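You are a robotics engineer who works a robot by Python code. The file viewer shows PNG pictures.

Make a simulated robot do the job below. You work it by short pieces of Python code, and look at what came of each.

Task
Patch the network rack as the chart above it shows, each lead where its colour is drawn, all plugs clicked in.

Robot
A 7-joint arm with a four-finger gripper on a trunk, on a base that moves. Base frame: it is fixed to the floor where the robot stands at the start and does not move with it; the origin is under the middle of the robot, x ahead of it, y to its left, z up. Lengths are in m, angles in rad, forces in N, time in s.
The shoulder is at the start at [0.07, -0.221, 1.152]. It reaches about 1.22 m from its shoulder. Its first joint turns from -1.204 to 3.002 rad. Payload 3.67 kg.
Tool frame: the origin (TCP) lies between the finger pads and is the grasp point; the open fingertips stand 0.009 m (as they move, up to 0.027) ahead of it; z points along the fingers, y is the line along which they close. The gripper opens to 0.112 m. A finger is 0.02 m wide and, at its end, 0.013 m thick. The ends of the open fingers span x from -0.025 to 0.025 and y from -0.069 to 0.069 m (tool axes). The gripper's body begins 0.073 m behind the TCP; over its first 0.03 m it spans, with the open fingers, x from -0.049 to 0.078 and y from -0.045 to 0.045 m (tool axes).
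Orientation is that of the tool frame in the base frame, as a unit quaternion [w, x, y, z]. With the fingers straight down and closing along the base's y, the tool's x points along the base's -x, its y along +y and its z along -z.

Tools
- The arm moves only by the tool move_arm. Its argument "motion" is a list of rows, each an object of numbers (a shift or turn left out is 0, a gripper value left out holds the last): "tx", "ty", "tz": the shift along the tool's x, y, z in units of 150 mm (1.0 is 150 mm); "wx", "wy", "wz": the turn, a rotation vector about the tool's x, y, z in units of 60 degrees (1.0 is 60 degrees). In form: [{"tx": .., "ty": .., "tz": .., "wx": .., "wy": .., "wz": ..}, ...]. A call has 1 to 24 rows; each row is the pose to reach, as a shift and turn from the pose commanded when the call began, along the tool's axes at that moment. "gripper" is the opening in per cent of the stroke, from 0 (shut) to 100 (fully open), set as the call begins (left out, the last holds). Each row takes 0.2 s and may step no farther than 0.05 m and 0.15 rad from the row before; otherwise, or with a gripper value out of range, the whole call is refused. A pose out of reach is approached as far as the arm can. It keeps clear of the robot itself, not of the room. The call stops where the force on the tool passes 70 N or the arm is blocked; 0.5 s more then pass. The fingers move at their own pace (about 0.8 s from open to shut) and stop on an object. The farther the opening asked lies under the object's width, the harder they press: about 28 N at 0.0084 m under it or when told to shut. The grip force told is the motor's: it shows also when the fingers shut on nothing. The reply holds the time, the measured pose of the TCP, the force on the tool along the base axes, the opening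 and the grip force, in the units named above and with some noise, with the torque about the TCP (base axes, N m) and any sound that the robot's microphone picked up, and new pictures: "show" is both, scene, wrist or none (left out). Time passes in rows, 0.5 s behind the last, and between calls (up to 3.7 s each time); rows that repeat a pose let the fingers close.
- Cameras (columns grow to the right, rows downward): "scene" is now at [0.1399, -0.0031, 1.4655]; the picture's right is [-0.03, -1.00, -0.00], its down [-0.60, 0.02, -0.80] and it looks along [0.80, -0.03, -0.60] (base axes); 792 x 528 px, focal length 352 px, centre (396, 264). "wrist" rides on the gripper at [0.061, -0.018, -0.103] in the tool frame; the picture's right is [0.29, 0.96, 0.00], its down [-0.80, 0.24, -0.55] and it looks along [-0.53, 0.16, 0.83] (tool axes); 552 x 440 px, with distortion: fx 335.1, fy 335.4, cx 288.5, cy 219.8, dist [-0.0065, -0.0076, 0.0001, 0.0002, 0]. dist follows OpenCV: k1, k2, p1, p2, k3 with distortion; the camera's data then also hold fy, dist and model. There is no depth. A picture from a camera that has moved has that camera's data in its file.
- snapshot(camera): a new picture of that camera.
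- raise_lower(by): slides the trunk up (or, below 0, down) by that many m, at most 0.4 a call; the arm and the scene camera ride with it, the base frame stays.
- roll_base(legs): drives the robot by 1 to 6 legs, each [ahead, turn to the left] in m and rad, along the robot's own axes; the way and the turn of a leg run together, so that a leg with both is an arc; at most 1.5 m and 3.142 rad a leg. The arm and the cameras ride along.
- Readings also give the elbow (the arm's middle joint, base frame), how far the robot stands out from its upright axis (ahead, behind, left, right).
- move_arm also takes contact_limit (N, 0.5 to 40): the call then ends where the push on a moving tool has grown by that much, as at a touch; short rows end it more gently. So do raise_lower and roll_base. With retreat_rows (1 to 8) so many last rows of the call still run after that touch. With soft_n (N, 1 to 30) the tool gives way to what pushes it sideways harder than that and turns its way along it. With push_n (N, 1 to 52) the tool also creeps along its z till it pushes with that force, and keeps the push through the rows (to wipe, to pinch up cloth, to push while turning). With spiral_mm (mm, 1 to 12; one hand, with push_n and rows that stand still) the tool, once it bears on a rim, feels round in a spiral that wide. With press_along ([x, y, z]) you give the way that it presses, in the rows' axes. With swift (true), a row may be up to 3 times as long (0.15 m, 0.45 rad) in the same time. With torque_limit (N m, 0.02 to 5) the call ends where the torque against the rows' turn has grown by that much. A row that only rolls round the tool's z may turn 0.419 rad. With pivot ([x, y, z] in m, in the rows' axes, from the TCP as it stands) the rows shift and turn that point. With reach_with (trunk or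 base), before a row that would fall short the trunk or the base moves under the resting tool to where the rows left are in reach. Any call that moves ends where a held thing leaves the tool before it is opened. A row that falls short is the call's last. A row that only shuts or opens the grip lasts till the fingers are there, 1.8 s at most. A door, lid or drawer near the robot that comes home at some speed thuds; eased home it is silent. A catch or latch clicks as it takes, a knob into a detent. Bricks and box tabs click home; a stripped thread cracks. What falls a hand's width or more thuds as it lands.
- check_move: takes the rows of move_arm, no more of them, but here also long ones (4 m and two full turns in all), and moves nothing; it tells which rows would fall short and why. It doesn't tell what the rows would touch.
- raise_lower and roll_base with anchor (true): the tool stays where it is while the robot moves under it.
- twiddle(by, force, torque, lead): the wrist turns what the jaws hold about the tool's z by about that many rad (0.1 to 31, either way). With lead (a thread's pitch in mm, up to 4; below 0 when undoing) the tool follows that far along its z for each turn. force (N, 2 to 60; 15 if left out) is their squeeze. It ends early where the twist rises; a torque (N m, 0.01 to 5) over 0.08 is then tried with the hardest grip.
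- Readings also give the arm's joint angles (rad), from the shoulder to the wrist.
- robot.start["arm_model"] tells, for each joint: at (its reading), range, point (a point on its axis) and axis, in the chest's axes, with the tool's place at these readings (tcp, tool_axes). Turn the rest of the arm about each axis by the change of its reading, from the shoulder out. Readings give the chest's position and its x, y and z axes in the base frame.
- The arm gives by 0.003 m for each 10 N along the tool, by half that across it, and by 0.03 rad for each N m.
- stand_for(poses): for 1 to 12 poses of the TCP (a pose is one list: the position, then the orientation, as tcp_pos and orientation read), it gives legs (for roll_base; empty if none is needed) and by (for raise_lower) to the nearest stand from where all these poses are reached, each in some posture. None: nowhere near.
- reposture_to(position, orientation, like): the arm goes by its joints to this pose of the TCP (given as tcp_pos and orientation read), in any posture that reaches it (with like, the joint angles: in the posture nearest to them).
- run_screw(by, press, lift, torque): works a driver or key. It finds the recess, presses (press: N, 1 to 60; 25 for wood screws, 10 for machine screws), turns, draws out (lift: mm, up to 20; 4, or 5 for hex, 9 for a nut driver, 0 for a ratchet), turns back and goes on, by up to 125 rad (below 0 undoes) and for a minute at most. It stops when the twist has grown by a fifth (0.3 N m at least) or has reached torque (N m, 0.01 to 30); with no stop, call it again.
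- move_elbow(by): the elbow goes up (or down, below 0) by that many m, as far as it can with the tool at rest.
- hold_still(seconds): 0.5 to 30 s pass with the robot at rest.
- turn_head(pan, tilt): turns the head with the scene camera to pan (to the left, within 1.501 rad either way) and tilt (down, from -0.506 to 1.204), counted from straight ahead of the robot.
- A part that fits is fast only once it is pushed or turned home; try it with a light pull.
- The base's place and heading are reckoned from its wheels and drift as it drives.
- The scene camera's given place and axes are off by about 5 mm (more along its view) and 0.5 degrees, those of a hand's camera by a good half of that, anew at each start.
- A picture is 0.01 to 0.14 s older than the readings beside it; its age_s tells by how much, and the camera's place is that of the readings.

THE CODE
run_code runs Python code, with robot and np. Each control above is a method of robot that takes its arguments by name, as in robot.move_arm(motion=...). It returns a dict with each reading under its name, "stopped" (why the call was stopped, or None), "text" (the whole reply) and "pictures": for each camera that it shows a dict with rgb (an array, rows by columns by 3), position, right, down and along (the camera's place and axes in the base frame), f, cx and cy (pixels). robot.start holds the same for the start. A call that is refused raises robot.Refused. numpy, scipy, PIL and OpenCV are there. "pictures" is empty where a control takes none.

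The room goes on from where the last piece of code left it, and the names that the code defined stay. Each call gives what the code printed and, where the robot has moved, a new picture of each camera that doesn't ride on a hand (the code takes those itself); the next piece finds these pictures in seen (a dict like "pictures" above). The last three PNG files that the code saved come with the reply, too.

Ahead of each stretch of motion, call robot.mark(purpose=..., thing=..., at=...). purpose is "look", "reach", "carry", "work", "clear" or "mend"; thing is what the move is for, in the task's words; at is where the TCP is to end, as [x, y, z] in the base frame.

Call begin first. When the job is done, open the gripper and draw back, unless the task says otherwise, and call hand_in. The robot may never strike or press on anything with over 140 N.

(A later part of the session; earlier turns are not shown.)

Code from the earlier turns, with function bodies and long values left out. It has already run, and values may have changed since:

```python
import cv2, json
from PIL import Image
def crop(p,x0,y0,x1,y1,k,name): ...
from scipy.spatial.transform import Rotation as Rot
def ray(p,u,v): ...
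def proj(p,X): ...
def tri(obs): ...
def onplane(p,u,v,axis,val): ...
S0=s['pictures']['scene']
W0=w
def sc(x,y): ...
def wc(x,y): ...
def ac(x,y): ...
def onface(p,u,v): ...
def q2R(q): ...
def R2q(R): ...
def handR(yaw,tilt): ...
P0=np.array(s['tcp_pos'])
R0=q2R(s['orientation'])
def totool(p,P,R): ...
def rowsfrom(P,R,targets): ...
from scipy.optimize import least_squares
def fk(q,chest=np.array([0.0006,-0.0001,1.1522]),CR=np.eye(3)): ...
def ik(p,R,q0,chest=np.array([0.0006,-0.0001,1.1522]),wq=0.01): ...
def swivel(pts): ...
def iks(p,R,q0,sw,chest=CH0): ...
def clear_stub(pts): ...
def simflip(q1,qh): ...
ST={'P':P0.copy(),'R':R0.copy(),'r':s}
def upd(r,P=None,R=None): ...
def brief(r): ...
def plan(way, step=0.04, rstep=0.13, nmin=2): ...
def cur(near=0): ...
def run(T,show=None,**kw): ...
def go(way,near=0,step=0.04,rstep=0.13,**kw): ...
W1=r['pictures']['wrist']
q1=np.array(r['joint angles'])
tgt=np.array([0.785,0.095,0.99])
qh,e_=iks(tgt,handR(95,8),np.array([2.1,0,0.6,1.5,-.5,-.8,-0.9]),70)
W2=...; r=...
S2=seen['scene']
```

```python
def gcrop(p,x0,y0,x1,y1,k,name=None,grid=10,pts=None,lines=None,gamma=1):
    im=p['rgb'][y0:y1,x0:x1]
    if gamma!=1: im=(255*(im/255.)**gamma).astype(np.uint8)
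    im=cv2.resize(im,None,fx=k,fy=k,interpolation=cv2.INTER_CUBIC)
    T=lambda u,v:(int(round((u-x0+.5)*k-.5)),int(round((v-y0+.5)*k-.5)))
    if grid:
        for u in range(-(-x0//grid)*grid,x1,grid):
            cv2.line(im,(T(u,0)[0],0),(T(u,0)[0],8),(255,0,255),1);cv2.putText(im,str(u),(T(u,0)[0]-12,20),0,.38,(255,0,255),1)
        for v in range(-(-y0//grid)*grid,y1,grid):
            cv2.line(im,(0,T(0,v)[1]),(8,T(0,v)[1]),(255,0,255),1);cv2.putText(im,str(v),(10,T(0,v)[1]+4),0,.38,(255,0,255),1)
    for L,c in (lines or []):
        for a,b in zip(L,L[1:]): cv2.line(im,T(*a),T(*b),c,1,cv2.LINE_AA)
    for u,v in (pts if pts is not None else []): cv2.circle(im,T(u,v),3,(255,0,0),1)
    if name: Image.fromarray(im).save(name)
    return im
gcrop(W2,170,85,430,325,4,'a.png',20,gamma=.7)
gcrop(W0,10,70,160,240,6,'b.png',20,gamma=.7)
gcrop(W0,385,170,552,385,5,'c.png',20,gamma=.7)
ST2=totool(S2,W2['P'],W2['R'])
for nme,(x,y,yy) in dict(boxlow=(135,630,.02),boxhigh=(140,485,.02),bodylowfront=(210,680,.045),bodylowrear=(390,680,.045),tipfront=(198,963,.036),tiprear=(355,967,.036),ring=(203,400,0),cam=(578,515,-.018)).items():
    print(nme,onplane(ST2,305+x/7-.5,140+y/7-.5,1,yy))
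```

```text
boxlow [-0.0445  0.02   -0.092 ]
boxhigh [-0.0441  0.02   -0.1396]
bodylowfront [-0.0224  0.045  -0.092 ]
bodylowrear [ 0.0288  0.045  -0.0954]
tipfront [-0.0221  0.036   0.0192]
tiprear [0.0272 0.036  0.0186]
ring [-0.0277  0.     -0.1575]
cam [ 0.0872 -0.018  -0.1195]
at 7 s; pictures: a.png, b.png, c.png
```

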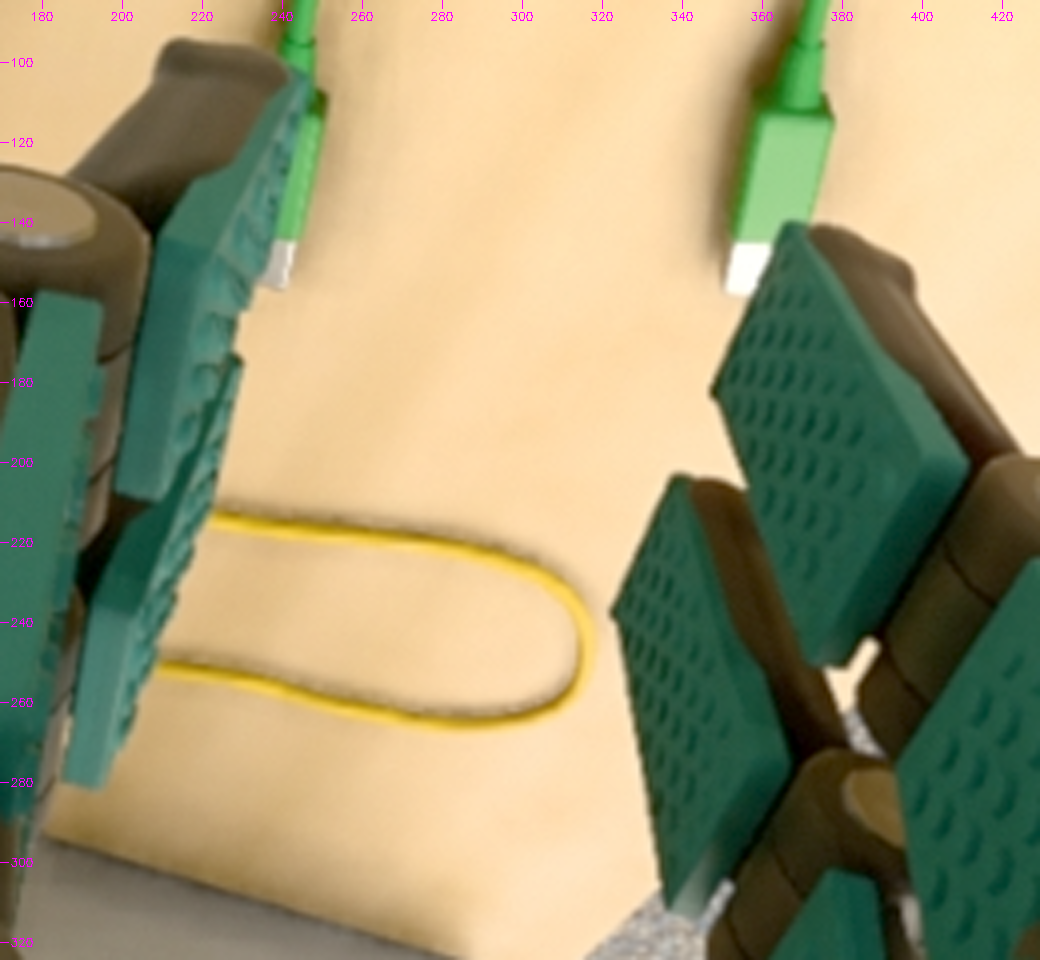

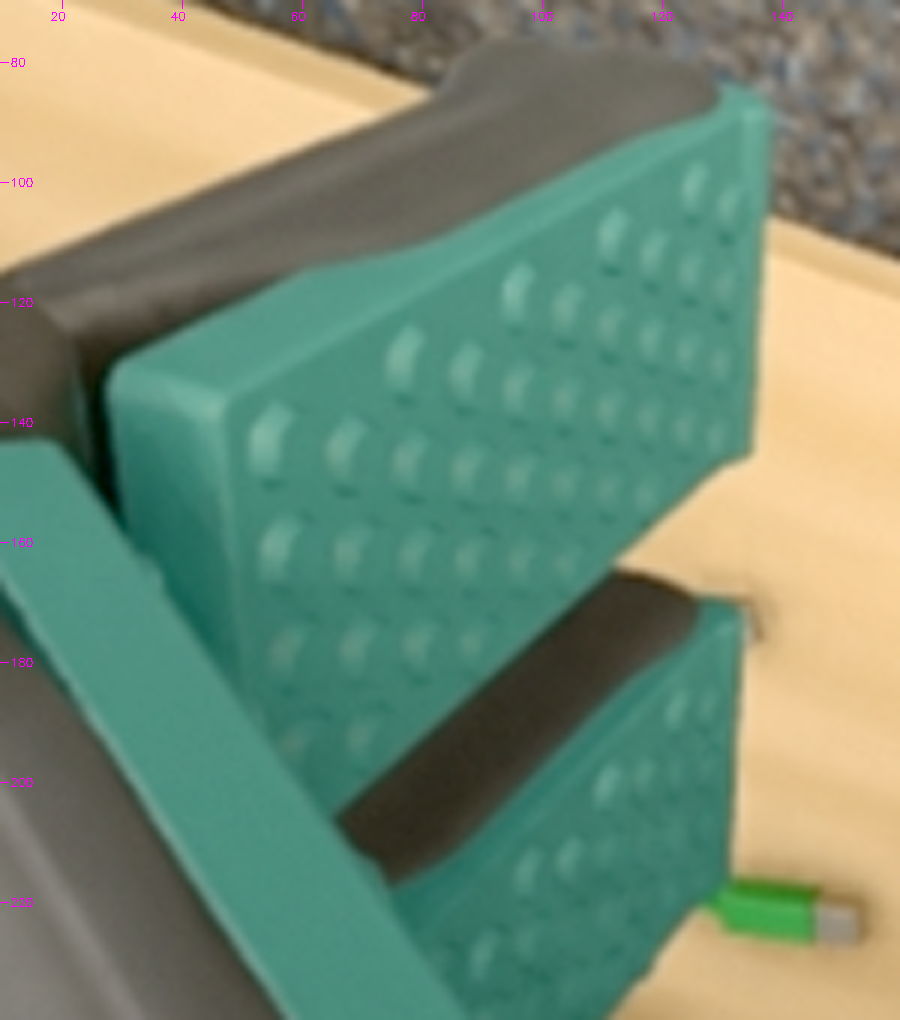

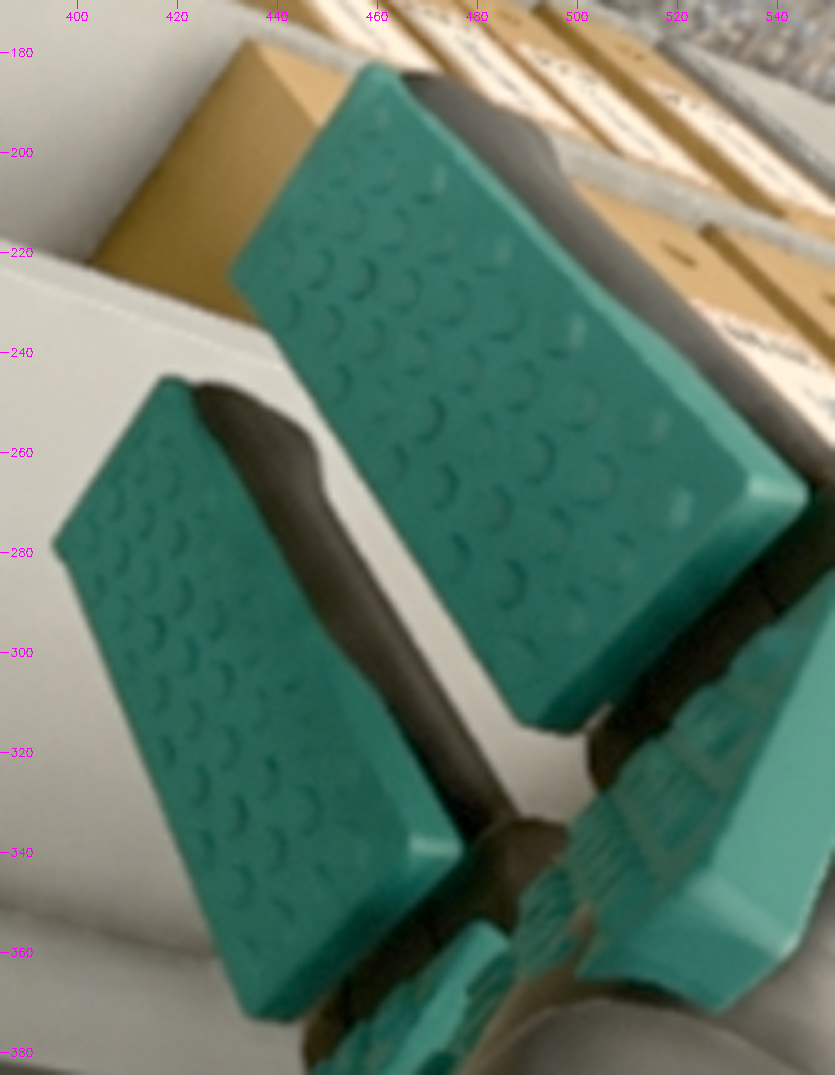

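```python
Rc0=np.stack([[0.2878,0.9577,0.0005],[-0.7965,0.2393,-0.5551],[-0.5317,0.1592,0.8318]],1);U,_,Vt=np.linalg.svd(Rc0);Rc0=U@Vt
def mkcam(pos,Rc,P=np.zeros(3),R=np.eye(3),rgb=None):
    M=R@Rc;return dict(position=P+R@pos,right=M[:,0],down=M[:,1],along=M[:,2],f=335.1,fy=335.4,cx=288.5,cy=219.8,dist=W0['dist'],rgb=rgb,P=P,R=R)
fo=[(.025,-1,0,138.5,87.5),(.005,-1,0,135.5,145.5),(-.005,-1,0,134.5,171),(-.025,-1,0,131.5,216),(.025,1,0,457.5,182),(.005,1,0,430,224),(-.005,1,0,416.5,245),(-.025,1,0,394.5,278.5),
    (.025,-1,1,247,104),(-.005,-1,1,230.5,176),(.025,1,1,365.5,140),(.005,1,1,347,182),(-.005,1,1,337.5,203),(-.025,1,1,322,237.5)]
def fres(x):
    c=mkcam(x[:3],Rot.from_rotvec(x[3:6]).as_matrix()@Rc0);out=[]
    for X,sg,k,u,v in fo:
        Xs=np.sign(X)*(0.015+(x[9] if abs(X)>.01 else -x[9]))
        out+=list(proj(c,[Xs,sg*([.1119,.0467][k]/2+x[8]),x[6+k]])[0]-[u,v])
    return np.r_[out,(x[:3]-[.061,-.018,-.103])/.003,x[3:6]/.005,(x[6]-.009)/.001,x[8]/.0005,(x[9]-.01)/.0005]
f_=least_squares(fres,np.r_[.061,-.018,-.103,0,0,0,.009,.023,0,.01]);print(f_.x,np.round(f_.fun,1))
```

```text
[ 0.0605 -0.0183 -0.0999  0.0015  0.0003 -0.0016  0.0087  0.0256  0.0002  0.0097] [ 0.   0.  -0.  -0.5 -0.4  1.1  0.3 -0.1 -0.2 -0.2 -0.2  0.3  0.1 -0.4  0.4 -0.4  0.1 -0.1  0.4 -1.   0.1 -0.1 -0.4  0.7 -0.1  0.4  0.1  0.2 -0.2 -0.1  1.
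  0.3  0.1 -0.3 -0.3  0.4 -0.5]
at 7 s; pictures: none, as the robot has not moved
```

```python
CP=f_.x[:3].copy();CRc=Rot.from_rotvec(f_.x[3:6]).as_matrix()@Rc0
def recal(p): return mkcam(CP,CRc,p['P'],p['R'],p['rgb'])
def wshot(name='a.png'):
    p=robot.snapshot(camera='wrist')['pictures']['wrist']
    p=mkcam(CP,CRc,np.array(ST['r']['tcp_pos']),q2R(ST['r']['orientation']),p['rgb'])
    if name: Image.fromarray(p['rgb']).resize((1104,880),Image.BICUBIC).save(name)
    return p
W1c,W2c=recal(W1),recal(W2)
c1=lambda x,y:(170+x/10-.5,220+y/10-.5);c2=lambda x,y:(325+x/12-.5,85+y/12-.5);c3=lambda x,y:(210+x/12-.5,80+y/12-.5)
# (plug, cam, along: r/f/n, side(+left), up, uv)
O=[(1,W1c,'r',1,1,c1(442,198)),(1,W1c,'f',1,1,c1(678,228)),(1,W1c,'f',-1,1,c1(655,322)),(1,W1c,'r',-1,1,c1(432,283)),(1,W1c,'r',1,-1,c1(457,148)),(1,W1c,'f',1,-1,c1(683,185)),(1,W1c,'n',1,1,c1(785,248)),(1,W1c,'n',-1,1,c1(770,330)),
(1,W2c,'r',-1,1,c2(425,345)),(1,W2c,'r',1,1,c2(645,358)),(1,W2c,'f',-1,1,c2(350,725)),(1,W2c,'n',-1,1,c2(315,878)),(1,W2c,'r',1,-1,c2(618,275)),
(0,W1c,'r',1,1,c1(430,752)),(0,W1c,'f',1,1,c1(615,803)),(0,W1c,'f',-1,1,c1(580,878)),(0,W1c,'r',-1,1,c1(392,815)),(0,W1c,'r',1,-1,c1(447,697)),(0,W1c,'f',1,-1,c1(622,755)),(0,W1c,'n',1,1,c1(700,828)),(0,W1c,'n',-1,1,c1(672,890)),
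(0,W2c,'r',1,1,c3(480,415)),(0,W2c,'r',1,-1,c3(508,338)),(0,W2c,'n',1,1,c3(375,925))]
def pres(x):
    out=[]
    L,Wd,H,NL,NW,NH=x[7:13]
    for k,c,a,sd,up,uv in O:
        px,py,yw=x[3*k:3*k+3];f=np.array([np.cos(yw),np.sin(yw),0]);l=np.array([-f[1],f[0],0])
        X=np.array([px,py,x[6]+H/2])+f*{'r':-L,'f':0,'n':NL}[a]+l*sd*(NW if a=='n' else Wd)/2+np.array([0,0,up*(NH if a=='n' else H)/2])
        out+=list(proj(c,X)[0]-uv)
    return np.array(out)
g=least_squares(pres,[.81,.15,1.6,.72,.12,1.8,.856,.028,.016,.013,.013,.012,.008]);print(g.x,np.degrees(g.x[[2,5]]),np.round(g.fun,1))
```

```text
[0.8091 0.1531 1.6925 0.7229 0.1193 1.8983 0.8477 0.0243 0.0124 0.0099 0.0123 0.0112 0.0058] [ 96.9735 108.764 ] [ 1.2 -0.3 -0.3  0.8  0.4 -0.   0.9 -0.   1.3 -0.6  0.4 -0.3  0.2  0.1  0.1 -0.4 -0.1 -1.  -0.4 -0.9 -0.1 -0.8  0.5 -0.4 -0.4  0.1 -0.5  0.9 -0.3  1.6 -0.1
  0.3  0.3  0.9 -0.7  0.5  0.1  0.5  0.5  1.1  0.2  0.4  1.1 -0.3  0.5  0.2  1.  -0.4]
at 7 s; pictures: none, as the robot has not moved
```

```python
ZD=0.848;TIP=0.027
def fvec(y): a=np.radians(y);return np.array([np.cos(a),np.sin(a),0])
def lvec(y): a=np.radians(y);return np.array([-np.sin(a),np.cos(a),0])
UP=np.array([0,0,1.])
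def graspP(F,yaw,tilt,back,clr=0.0005,zd=None):
    R=handR(yaw,tilt);c=np.r_[F[:2],0]-back*fvec(yaw)
    P=c-R@np.array([-.025,0,TIP])
    low=min((R@np.array([x,0,TIP]))[2] for x in(.025,-.025))
    P[2]=(ZD if zd is None else zd)+clr-low
    return P
G=graspP(g.x[:2],97,7,.012);print(G)
robot.mark(purpose='reach',thing='green lead',at=G.tolist())
r=go([(G+[0,0,.032],97,7)],near=95,step=.03,gripper=30)
W3=wshot()
```

```text
[0.814  0.1133 0.8783]
t 8.0 stop None tcp [0.8157, 0.1141, 0.9084] yaw 97.1 tilt 7.2 F [0.6, 0.6, 0.6] T [0.0, 0.05, 0.01] open 0.0335 grip 0.0
   q [ 2.173 -0.108  0.499  1.407 -0.318 -0.801 -1.094] elbow [0.5132, -0.1485, 1.4178] sw 70 clear 0.298 chest [0.0003, -0.0, 1.1522] {"joints allow a turn about the tool's z of": [1.396, -2.269]}
at 8 s; pictures: scene, a.png
```

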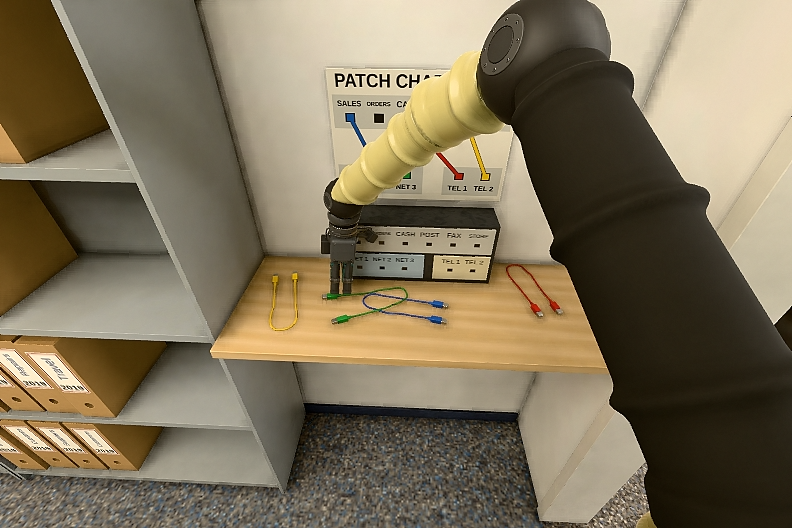

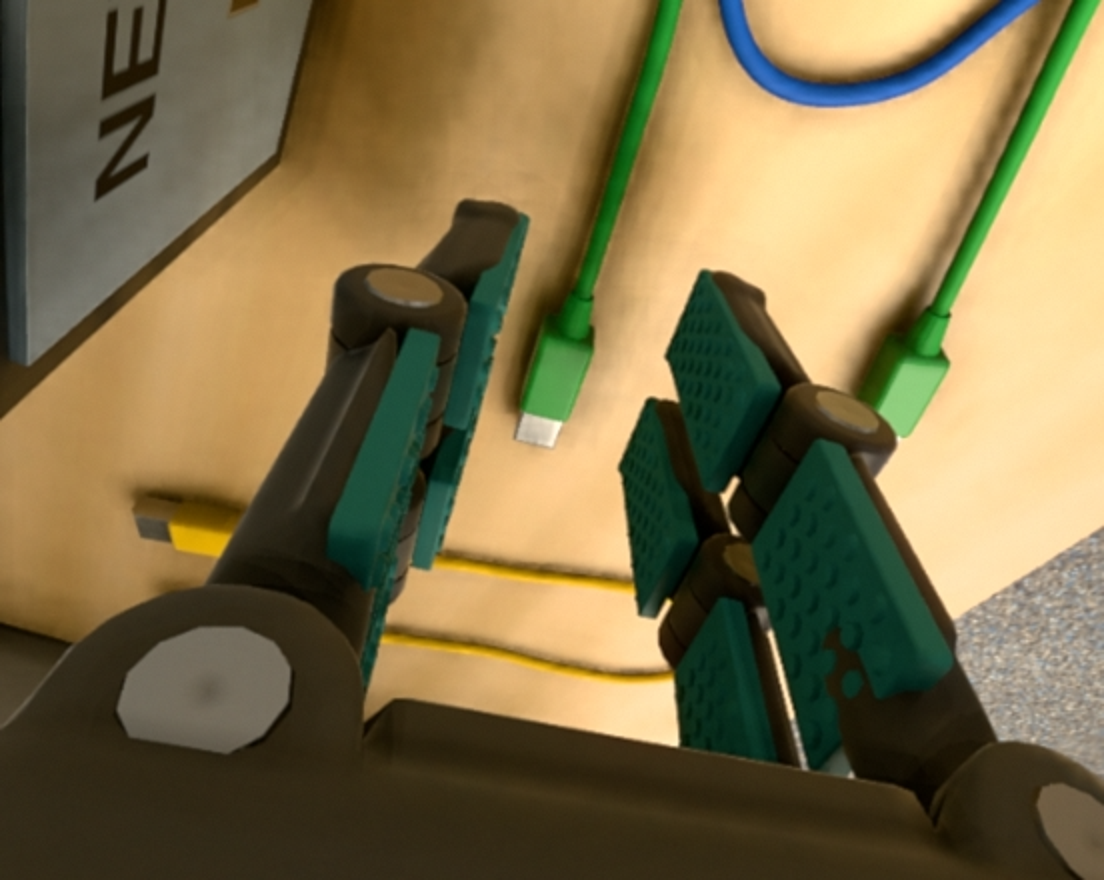

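```python
raw=robot.snapshot(camera='wrist')['pictures']['wrist']
t_=totool(raw,W3['P'],W3['R']);print(t_['position'],t_['along'],t_['right'],raw['position']-(W3['P']+W3['R']@np.array([.061,-.018,-.103])))
for p_ in (W1,W2): print(p_['position']-(p_['P']+p_['R']@np.array([.061,-.018,-.103])))
print(W0['position']-(P0+R0@np.array([.061,-.018,-.103])))
print(r['text'])
gcrop(W3,245,135,315,235,11,'a.png',10,gamma=.8)
gcrop(W3,420,140,490,230,11,'b.png',10,gamma=.8)
gcrop(W3,55,235,135,295,11,'c.png',10,gamma=.8)
```

```text
[ 0.0602 -0.0187 -0.1043] [-0.5305  0.1586  0.8327] [ 0.285   0.9586 -0.0009] [0.0006 0.0007 0.0014]
[ 0.0016 -0.0028  0.002 ]
[ 0.0008 -0.0017 -0.    ]
[ 0.0003 -0.0022  0.0005]
time: 8.0
tcp_pos: [0.8157, 0.1141, 0.9084]
orientation: [-0.041, 0.748, -0.661, -0.047]
ft_force: [0.6, 0.6, 0.6]
wrist_torque: [0.0, 0.05, 0.01]
opening: 0.0335
grasp_force: 0.0
joint angles: [2.173, -0.108, 0.499, 1.407, -0.318, -0.801, -1.094]
elbow: [0.5132, -0.1485, 1.4178]
joints allow a turn about the tool's z of: [1.396, -2.269]
trunk travel left (down, up): [-0.6, 0.24]
robot x, y, heading: [0.0004, 0.0035, -0.003]
stands out: [0.889, 0.28, 0.3, 0.3]
chest position: [0.0003, -0.0, 1.1522]
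chest axes: [[1.0, 0.0, 0.0001], [0.0, 1.0, 0.0], [-0.0001, 0.0, 1.0]]
head pan, tilt: [-0.033, 0.648]
at 8 s; pictures: a.png, b.png, c.png
```

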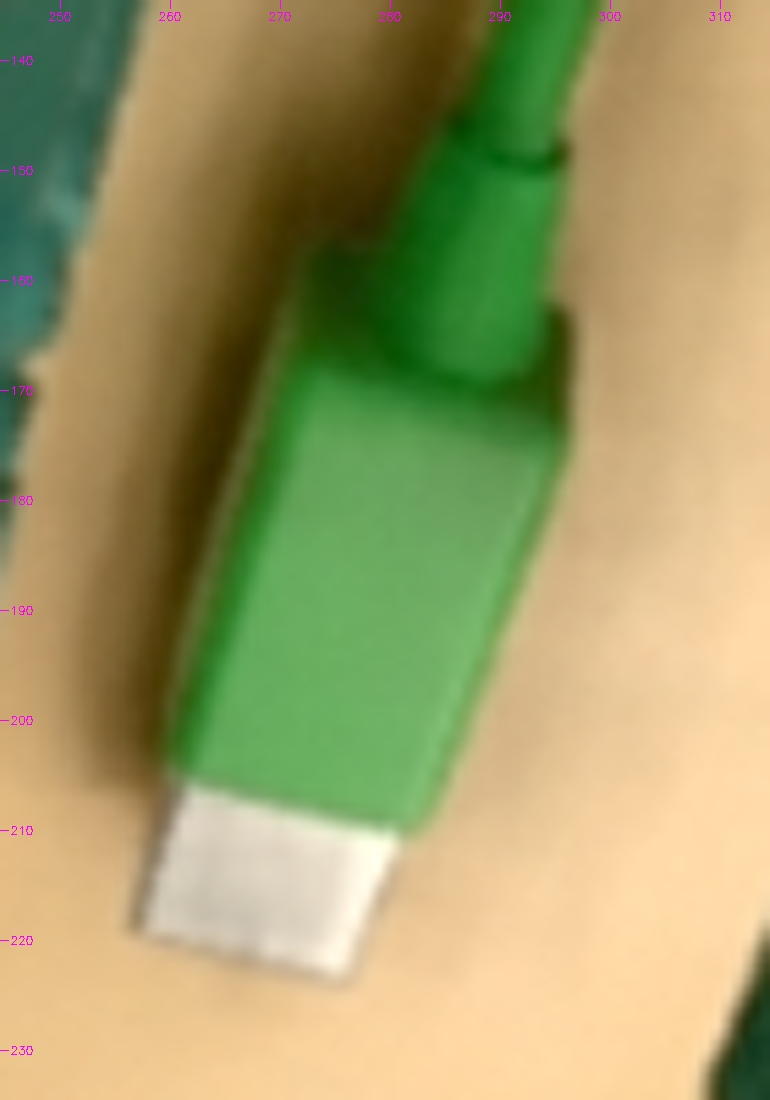

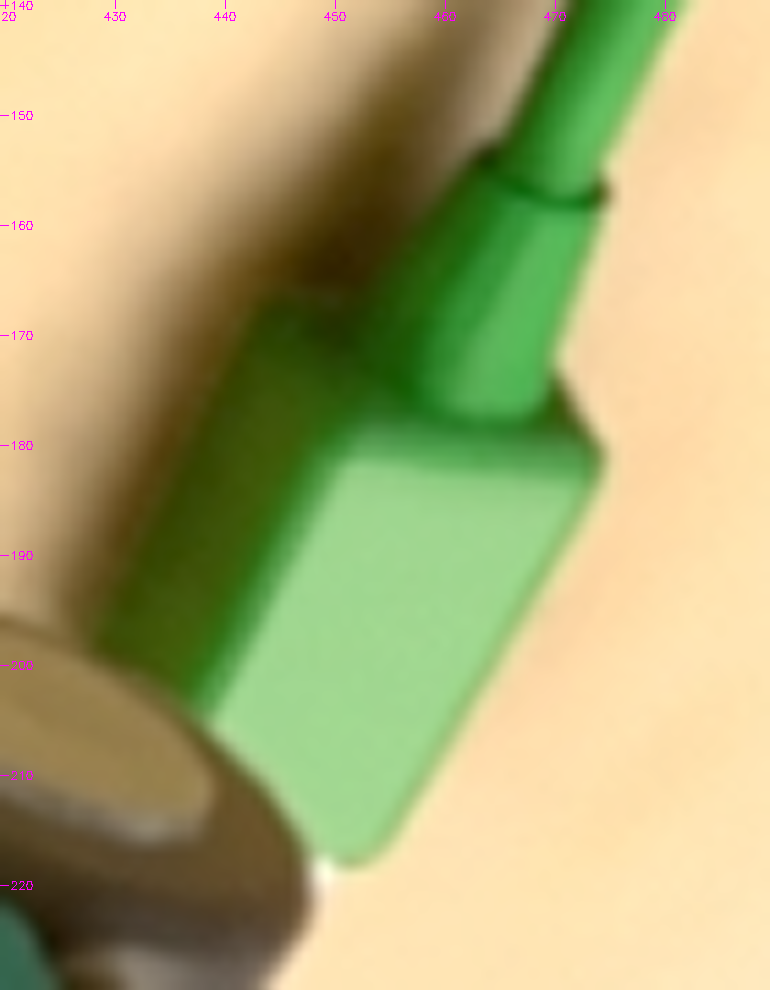

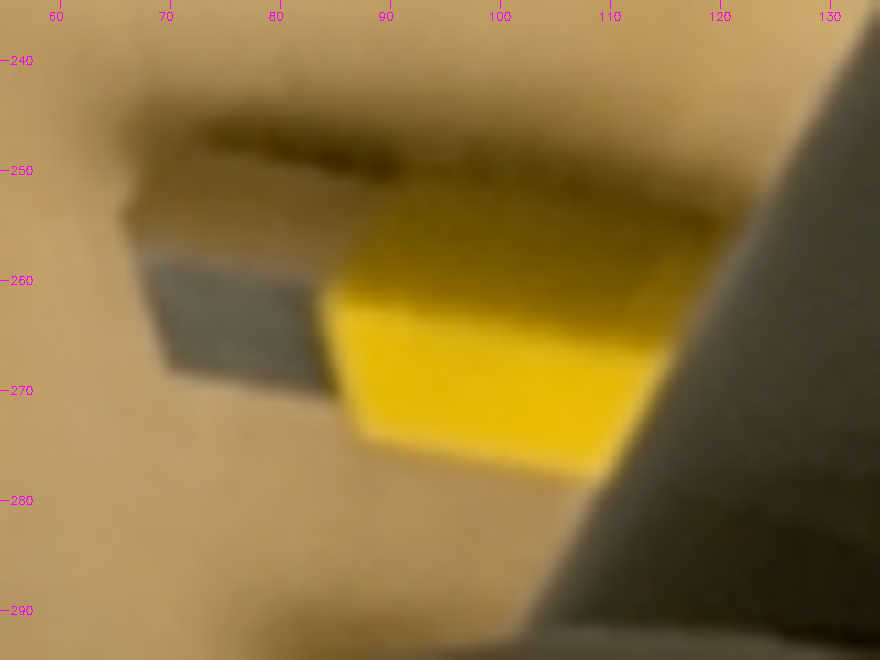

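```python
for i in range(4):
    a=robot.snapshot(camera='wrist')['pictures']['wrist'];print(a['position'],a['along'],a['right'])
print('fk',fk(np.array(r['joint angles']),np.array(r['chest position']))[0])
O3=[(0,'r',-1,1,(271.5,166.5)),(0,'r',1,1,(296.5,173)),(0,'f',1,1,(283.5,211)),(0,'f',-1,1,(259.5,205)),(0,'n',-1,1,(256.3,219.5)),(0,'n',1,1,(276.5,224)),(0,'r',1,-1,(296.5,162.5)),(0,'r',-1,-1,(272.5,156.5)),
    (1,'r',1,1,(475.5,180.5)),(1,'r',-1,1,(449,178.5)),(1,'f',1,1,(453,219)),(1,'r',-1,-1,(444,165.5))]
Obase=list(O)
def shifted(p):  # reported camera pose + my mount correction
    M=np.stack([p['right'],p['down'],p['along']],1);R=M@Rc0.T
    return mkcam(CP,CRc,p['position']-R@np.array([.061,-.018,-.103]),R,p['rgb'])
for mode in (0,1):
    if mode==0: O=Obase+[(k,W3,a,b,c,uv) for k,a,b,c,uv in O3]
    else:
        mp={id(W1c):shifted(W1),id(W2c):shifted(W2)}
        O=[(k,mp[id(c_)],a,b,c,uv) for k,c_,a,b,c,uv in Obase]+[(k,shifted(raw),a,b,c,uv) for k,a,b,c,uv in O3]
    g=least_squares(pres,g.x);print(mode,g.x,np.degrees(g.x[[2,5]]),np.sqrt(np.mean(g.fun**2)));print(np.round(g.fun,1))
```

```text
[0.8433 0.0442 1.0044] [-0.2355  0.6057 -0.7601] [-0.9165 -0.3987 -0.0338]
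[0.8433 0.0442 1.0044] [-0.2355  0.6057 -0.7601] [-0.9165 -0.3987 -0.0338]
[0.8433 0.0442 1.0044] [-0.2355  0.6057 -0.7601] [-0.9165 -0.3987 -0.0338]
[0.8433 0.0442 1.0044] [-0.2355  0.6057 -0.7601] [-0.9165 -0.3987 -0.0338]
fk [0.8153 0.1141 0.9102]
0 [0.8101 0.1543 1.7029 0.723  0.1201 1.8918 0.8468 0.0249 0.013  0.0104 0.0118 0.0118 0.0071] [ 97.5698 108.3908] 0.8157742078861424
[ 1.4 -0.5  0.5  0.8  1.   0.4  1.   0.1  1.6 -1.1  1.2 -0.6  0.5  0.3  0.2  0.1 -1.  -1.1 -0.5 -0.9 -1.3 -0.3 -0.5 -0.2 -0.5 -0.2 -0.4  1.3  0.3  2.1  0.5
  1.1  0.4  1.7 -0.5  0.7  0.8  0.7  0.7  1.6  0.4  1.2 -0.6 -0.4 -1.1 -0.1 -0.2  0.   0.3  0.3  0.4  0.5 -0.  -0.6  0.9 -0.4  0.8 -0.8  0.5 -0.4  0.7  0.2
  0.8 -0.3 -0.  -0.4  1.1 -1.   1.8 -1.  -0.5  1. ]
1 [0.8114 0.1525 1.7058 0.7251 0.1184 1.9078 0.8501 0.0245 0.0129 0.0103 0.011  0.0117 0.0075] [ 97.7343 109.3109] 1.6214692545228642
[ 2.4  0.8  1.2  1.7  1.9  1.3  2.2  1.4  2.6  0.2  1.9  0.4  0.5  1.1  0.4  1.  -2.4  0.8 -1.7  0.8 -2.   1.4 -0.8  0.8 -1.8  1.4  0.8  1.9  1.2  2.5  1.4
  1.5  1.6  2.2  0.7  1.3  1.7  1.2  1.   2.   0.7  1.6 -1.8  1.8 -2.3  2.1 -1.   1.3  0.4 -0.7  0.8 -0.6  0.6 -1.4  1.3 -1.1  1.4 -2.   1.5 -1.7  1.1 -0.9
  0.9 -1.4  1.8 -2.6  2.4 -2.9  4.3 -2.8  0.7 -0.9]
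at 8 s; pictures: none, as the robot has not moved
```

```python
for i in range(2):
    h=robot.hold_still(seconds=0.5);brief(h);print(h['orientation'])
a=robot.snapshot(camera='wrist')['pictures']['wrist'];print(a['position'],a['along'],a['right'])
print(ST['P'])
```

```text
t 8.5 stop None tcp [0.8157, 0.1139, 0.9085] yaw 96.9 tilt 7.2 F [0.0, 0.6, -0.9] T [0.0, -0.01, 0.04] open 0.0335 grip 0.0
   q [ 2.175 -0.108  0.499  1.41  -0.318 -0.799 -1.094] elbow [0.513, -0.1478, 1.418] sw 70 clear 0.298 chest [0.0008, -0.0001, 1.1521] {'mean force': [0.08, 0.34, -0.15]}
[-0.041, 0.747, -0.662, -0.047]
t 9.0 stop None tcp [0.8157, 0.1138, 0.9086] yaw 96.9 tilt 7.2 F [-0.2, 0.2, 0.2] T [-0.04, 0.01, 0.0] open 0.0335 grip 0.1
   q [ 2.175 -0.108  0.499  1.41  -0.318 -0.799 -1.094] elbow [0.513, -0.1478, 1.418] sw 70 clear 0.298 chest [0.0007, -0.0002, 1.1521] {'mean force': [-0.18, -0.07, 0.11]}
[-0.041, 0.747, -0.662, -0.047]
[0.8433 0.0438 1.0045] [-0.2348  0.6062 -0.7599] [-0.9167 -0.3981 -0.0343]
[0.814  0.1133 0.9103]
at 9 s; pictures: scene
```

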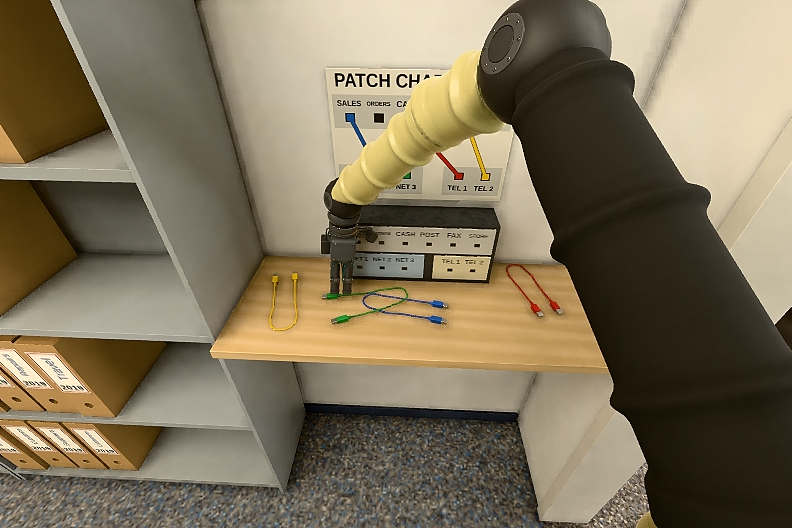

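```python
def upd(r,P=None,R=None):
    ST['r']=r;ST['P']=np.array(r['tcp_pos']);ST['R']=q2R(r['orientation'])
def run(T,show=None,**kw):
    r=None
    while T:
        part,T=T[:24],T[24:]
        k=dict(kw)
        if show and not T:k['show']=show
        r=robot.move_arm(motion=rowsfrom(ST['P'],ST['R'],part),**k)
        upd(r);kw.pop('gripper',None)
        if r['stopped']:break
    brief(r);return r
upd(h)
O=Obase+[(k,W3,a,b,c,uv) for k,a,b,c,uv in O3]*3
g=least_squares(pres,g.x);print(g.x,np.degrees(g.x[[2,5]]))
ZD=g.x[6];YW=97.5
G=graspP(g.x[:2],YW,6,.014,clr=0);print(G)
Rg=handR(YW,6)
T=[(ST['P']+(G+UP*.004-ST['P'])*a,Rg) for a in (.3,.6,.85,1)]+[(G+UP*d,Rg) for d in (.003,.002,.001,0,-.001,-.002,-.003)]
r=run(T,contact_limit=3)
W4=wshot()
```

```text
[0.8102 0.1546 1.7043 0.7232 0.1205 1.8822 0.8467 0.0252 0.0131 0.0104 0.0117 0.0118 0.0075] [ 97.6493 107.843 ]
[0.8157 0.1133 0.8761]
t 11.4 stop stopped in row 8: the force on the tool changed by as much as was asked; the commanded pose now lies on the row's line, as far along as the tool got tcp [0.8144, 0.1128, 0.8797] yaw 97.6 tilt 6.0 F [0.2, -0.2, 0.4] T [-0.05, 0.05, -0.01] open 0.0335 grip 0.4
   q [ 2.143 -0.127  0.478  1.405 -0.333 -0.768 -1.091] elbow [0.5177, -0.1374, 1.4004] sw 71 clear 0.305 chest [0.0006, -0.0001, 1.1521] {"joints allow a turn about the tool's z of": [1.396, -2.269], 'stopped in row 8': "the force on the tool changed by as much as was asked; the commanded pose now lies on the row's line, as far along as the tool got"}
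at 11 s; pictures: scene, a.png
```

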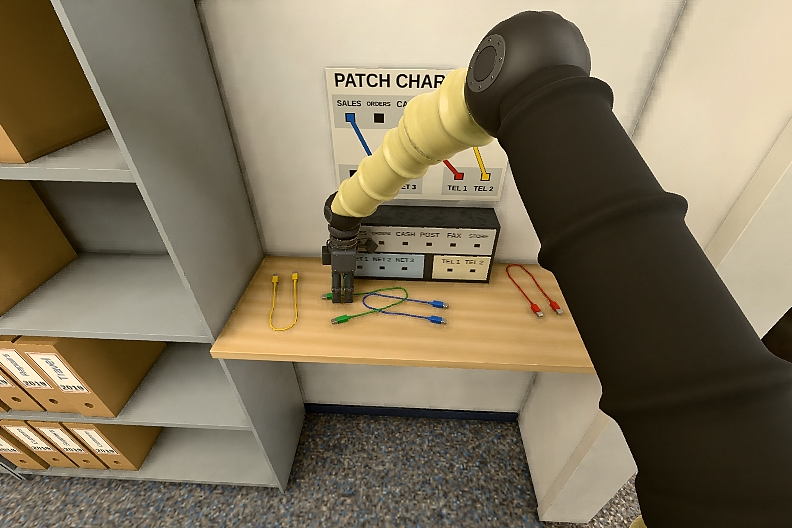

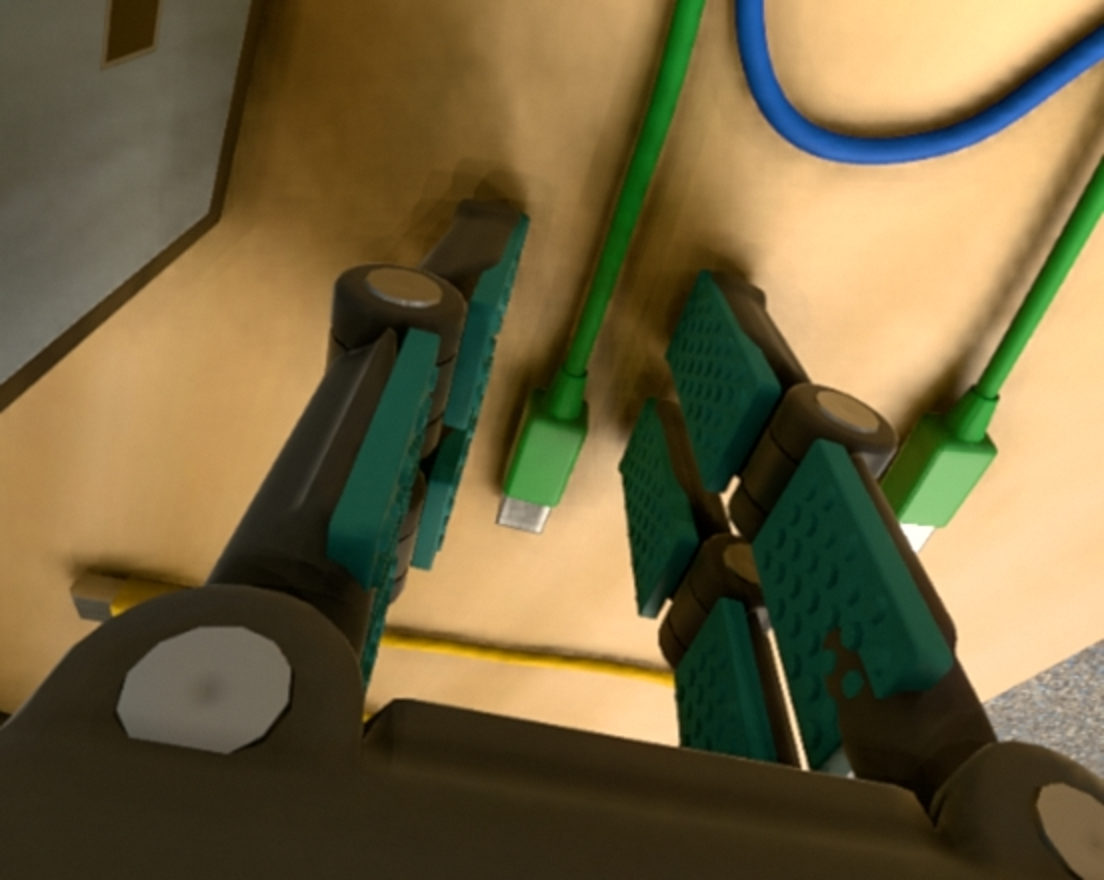

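```python
print(r['text'])
gcrop(W4,235,175,310,275,10,'a.png',10,gamma=.7)
gcrop(W4,430,185,510,285,10,'b.png',10,gamma=.7)
gcrop(seen['scene'],310,215,390,315,10,'c.png',10,gamma=.7)
```

```text
time: 11.4
tcp_pos: [0.8144, 0.1128, 0.8797]
orientation: [-0.035, 0.751, -0.658, -0.039]
ft_force: [0.2, -0.2, 0.4]
wrist_torque: [-0.05, 0.05, -0.01]
opening: 0.0335
grasp_force: 0.4
joint angles: [2.143, -0.127, 0.478, 1.405, -0.333, -0.768, -1.091]
elbow: [0.5177, -0.1374, 1.4004]
joints allow a turn about the tool's z of: [1.396, -2.269]
trunk travel left (down, up): [-0.6, 0.24]
robot x, y, heading: [0.0004, 0.0035, -0.003]
stands out: [0.887, 0.28, 0.3, 0.3]
chest position: [0.0006, -0.0001, 1.1521]
chest axes: [[1.0, 0.0, -0.0002], [0.0, 1.0, 0.0001], [0.0002, -0.0001, 1.0]]
head pan, tilt: [-0.033, 0.648]
stopped in row 8: the force on the tool changed by as much as was asked; the commanded pose now lies on the row's line, as far along as the tool got
at 11 s; pictures: a.png, b.png, c.png
```

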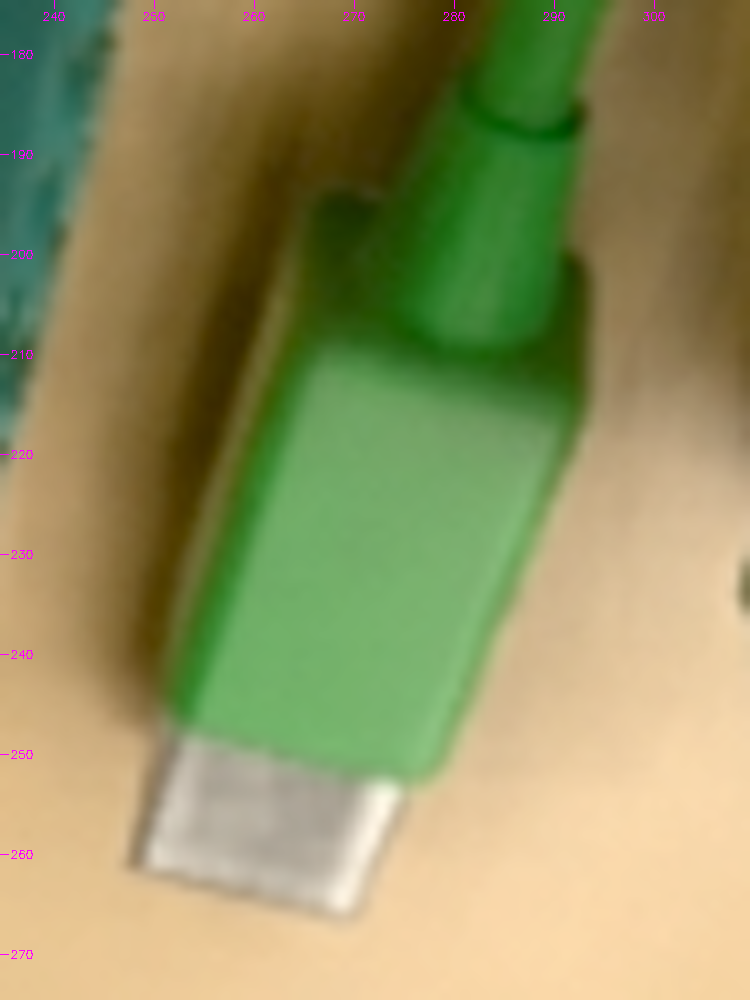

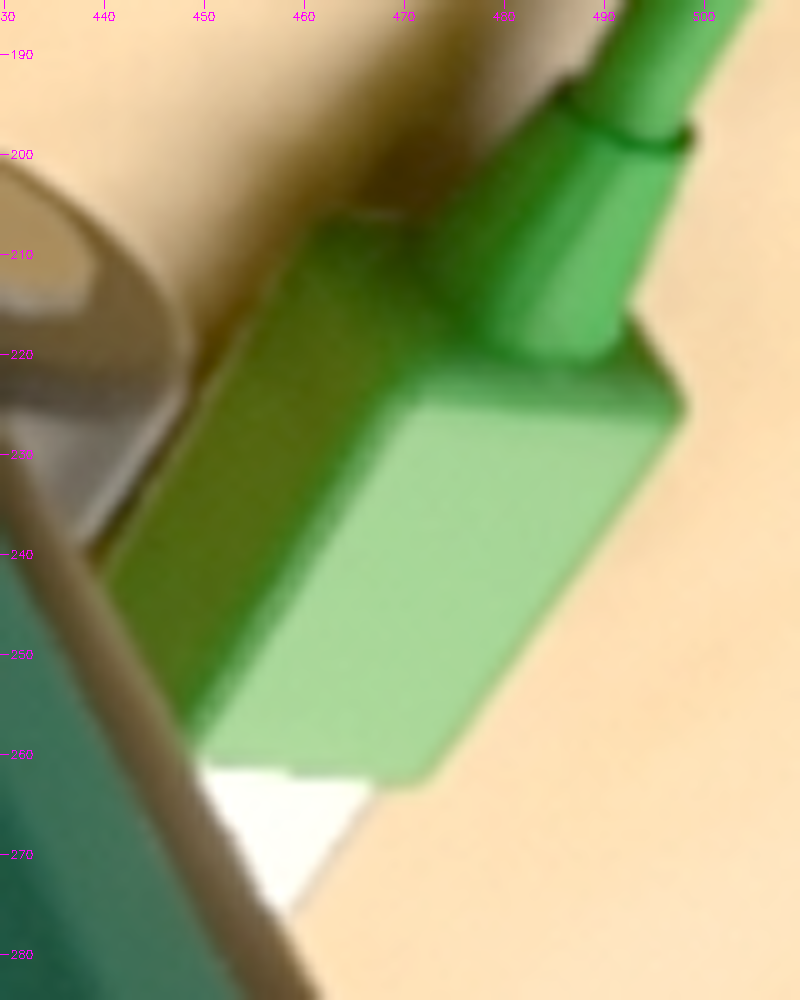

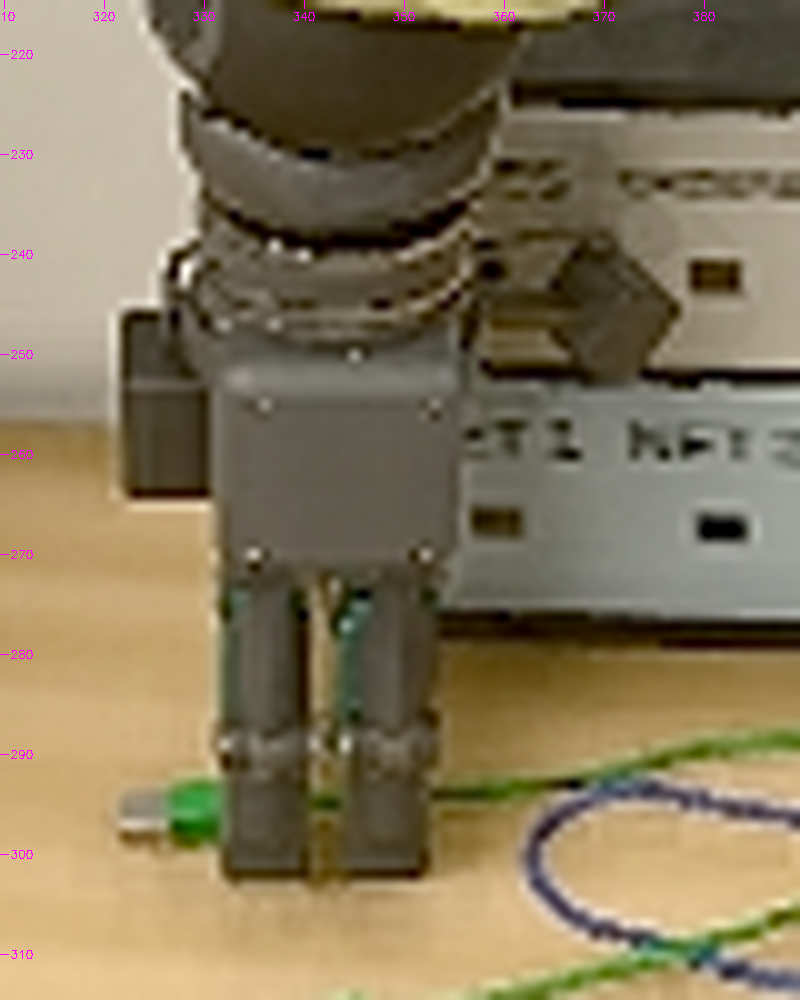

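```python
O4=[(0,'r',-1,1,(263.5,208)),(0,'r',1,1,(293.5,214.5)),(0,'f',1,1,(278.3,253.8)),(0,'f',-1,1,(250.7,247)),(0,'n',-1,1,(247,261)),(0,'n',1,1,(270.3,266.7)),(0,'r',1,-1,(294,200)),(0,'r',-1,-1,(265.8,192.5)),
    (1,'r',1,1,(499,224)),(1,'r',-1,1,(469,221.5)),(1,'f',1,1,(472,264)),(1,'f',-1,1,(447,261)),(1,'r',-1,-1,(461.5,205))]
for OO in (Obase+[(k,W3,a,b,c,uv) for k,a,b,c,uv in O3]+[(k,W4,a,b,c,uv) for k,a,b,c,uv in O4],[(k,W3,a,b,c,uv) for k,a,b,c,uv in O3]+[(k,W4,a,b,c,uv) for k,a,b,c,uv in O4]):
    O=OO;g=least_squares(pres,g.x);print(g.x,np.degrees(g.x[[2,5]]),np.sqrt(np.mean(g.fun**2)))
    print(' front corner of finger',W4['P']+W4['R']@[-.025,0,TIP],'rear',W4['P']+W4['R']@[.025,0,TIP], 'plug front centre in tool',W4['R'].T@(np.r_[g.x[:2],g.x[6]+g.x[9]/2]-W4['P']))
ST4=totool(seen['scene'],W4['P'],W4['R'])
for nme,(x,y,yy) in dict(boxlow=(321.7,264.3,.016),boxnearTop=(321.7,253.3,.016),boxfarTop=(321.7,245.8,-.016),tipfront=(331.8,302.5,.03),tiprear=(352.5,302.5,.03)).items():
    print(nme,onplane(ST4,x,y,1,yy))
```

```text
[0.8097 0.154  1.703  0.7227 0.1199 1.8962 0.8479 0.025  0.013  0.0108 0.0119 0.0119 0.0064] [ 97.5756 108.6445] 1.1946288018397353
 front corner of finger [0.8108 0.1403 0.8555] rear [0.8173 0.091  0.8502] plug front centre in tool [-0.0384 -0.0008  0.0306]
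[0.8122 0.1455 1.7103 0.7322 0.1143 1.8819 0.8585 0.0231 0.012  0.01   0.0139 0.0113 0.0006] [ 97.9951 107.8263] 0.9463252178890211
 front corner of finger [0.8108 0.1403 0.8555] rear [0.8173 0.091  0.8502] plug front centre in tool [-0.0309 -0.0021  0.0195]
boxlow [-0.0463  0.016  -0.0905]
boxnearTop [-0.0456  0.016  -0.1215]
boxfarTop [-0.0457 -0.016  -0.1206]
tipfront [-0.024   0.03    0.0173]
tiprear [0.0271 0.03   0.0198]
at 11 s; pictures: none, as the robot has not moved
```

```python
raw4=robot.snapshot(camera='wrist')['pictures']['wrist']
print(raw4['position'],raw4['position']-(W4['P']+W4['R']@np.array([.061,-.018,-.103])),fk(np.array(r['joint angles']),np.array(r['chest position']))[0])
print(np.abs(raw4['rgb'].astype(int)-W4['rgb']).mean())
s3,s4=shifted(raw),shifted(raw4)
print(s3['P'],s4['P'],Rot.from_matrix(s3['R']@W3['R'].T).as_rotvec(),Rot.from_matrix(s4['R']@W4['R'].T).as_rotvec())
O=[(k,s3,a,b,c,uv) for k,a,b,c,uv in O3]+[(k,s4,a,b,c,uv) for k,a,b,c,uv in O4]
g2=least_squares(pres,g.x);print(g2.x,np.sqrt(np.mean(g2.fun**2)))
# track desk features between W3 and W4 with fixed plug size
def pfit(OO,fix=(.025,.013,.0108,.0119,.0118,.0075)):
    global O;O=OO
    gg=least_squares(lambda x:pres(np.r_[x,fix]),[.81,.15,1.7,.72,.12,1.89,.848]);return gg.x,np.sqrt(np.mean(gg.fun**2))
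print(pfit([(k,W3,a,b,c,uv) for k,a,b,c,uv in O3]));print(pfit([(k,W4,a,b,c,uv) for k,a,b,c,uv in O4]))
```

```text
[0.8415 0.0448 0.9776] [-0.      0.0005  0.0018] [0.8156 0.1124 0.8811]
2.5557792599912164
[0.8164 0.1146 0.9097] [0.8147 0.1134 0.8815] [-0.0021  0.001  -0.0027] [ 0.0004 -0.0015 -0.0022]
[0.8136 0.1433 1.7076 0.7357 0.1131 1.8797 0.8635 0.0225 0.0117 0.0097 0.0135 0.011  0.0008] 1.1337371893608241
(array([0.8105, 0.1538, 1.7051, 0.7245, 0.1202, 1.8646, 0.8475]), np.float64(0.44882408026320436))
(array([0.8095, 0.1537, 1.7006, 0.7225, 0.1199, 1.8854, 0.8488]), np.float64(0.47658235650834413))
at 11 s; pictures: none, as the robot has not moved
```

```python
ZD=0.849
for c_,uv in ((W2c,(274,100)),(W3,(281,163)),(W4,(219,222))): print(onplane(c_,uv[0]/2-.5,uv[1]/2-.5,2,ZD))
print('panel corner',tri([(W2c,272/2-.5,95/2-.5),(W3,278/2-.5,153/2-.5),(W4,210/2-.5,212/2-.5)]))
print('panel top corner',tri([(W2c,130/2-.5,185/2-.5),(W3,27/2-.5,365/2-.5)]))
r=run([(ST['P'],ST['R'])],gripper=0)
W5=wshot()
gcrop(W5,235,175,310,275,10,'b.png',10,gamma=.7)
```

```text
[0.8876 0.1188 0.849 ]
[0.8886 0.1191 0.849 ]
[0.8884 0.1202 0.849 ]
panel corner (array([0.887 , 0.1145, 0.8557]), [0.0009735585630145404, 0.0007439760369748028, 0.000519186633083154])
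panel top corner (array([0.8869, 0.1126, 0.9365]), [0.00016789073282144756, 0.00016789073282143463])
t 11.9 stop None tcp [0.8146, 0.1126, 0.8793] yaw 97.5 tilt 6.0 F [0.1, -0.4, 1.1] T [0.0, -0.01, -0.01] open 0.0142 grip 28.1
   q [ 2.142 -0.127  0.478  1.405 -0.333 -0.768 -1.091] elbow [0.5177, -0.1374, 1.4004] sw 71 clear 0.305 chest [0.0006, -0.0001, 1.1521] {'mean force': [0.03, 0.25, -0.12], "joints allow a turn about the tool's z of": [1.396, -2.269]}
at 12 s; pictures: scene, a.png, b.png
```

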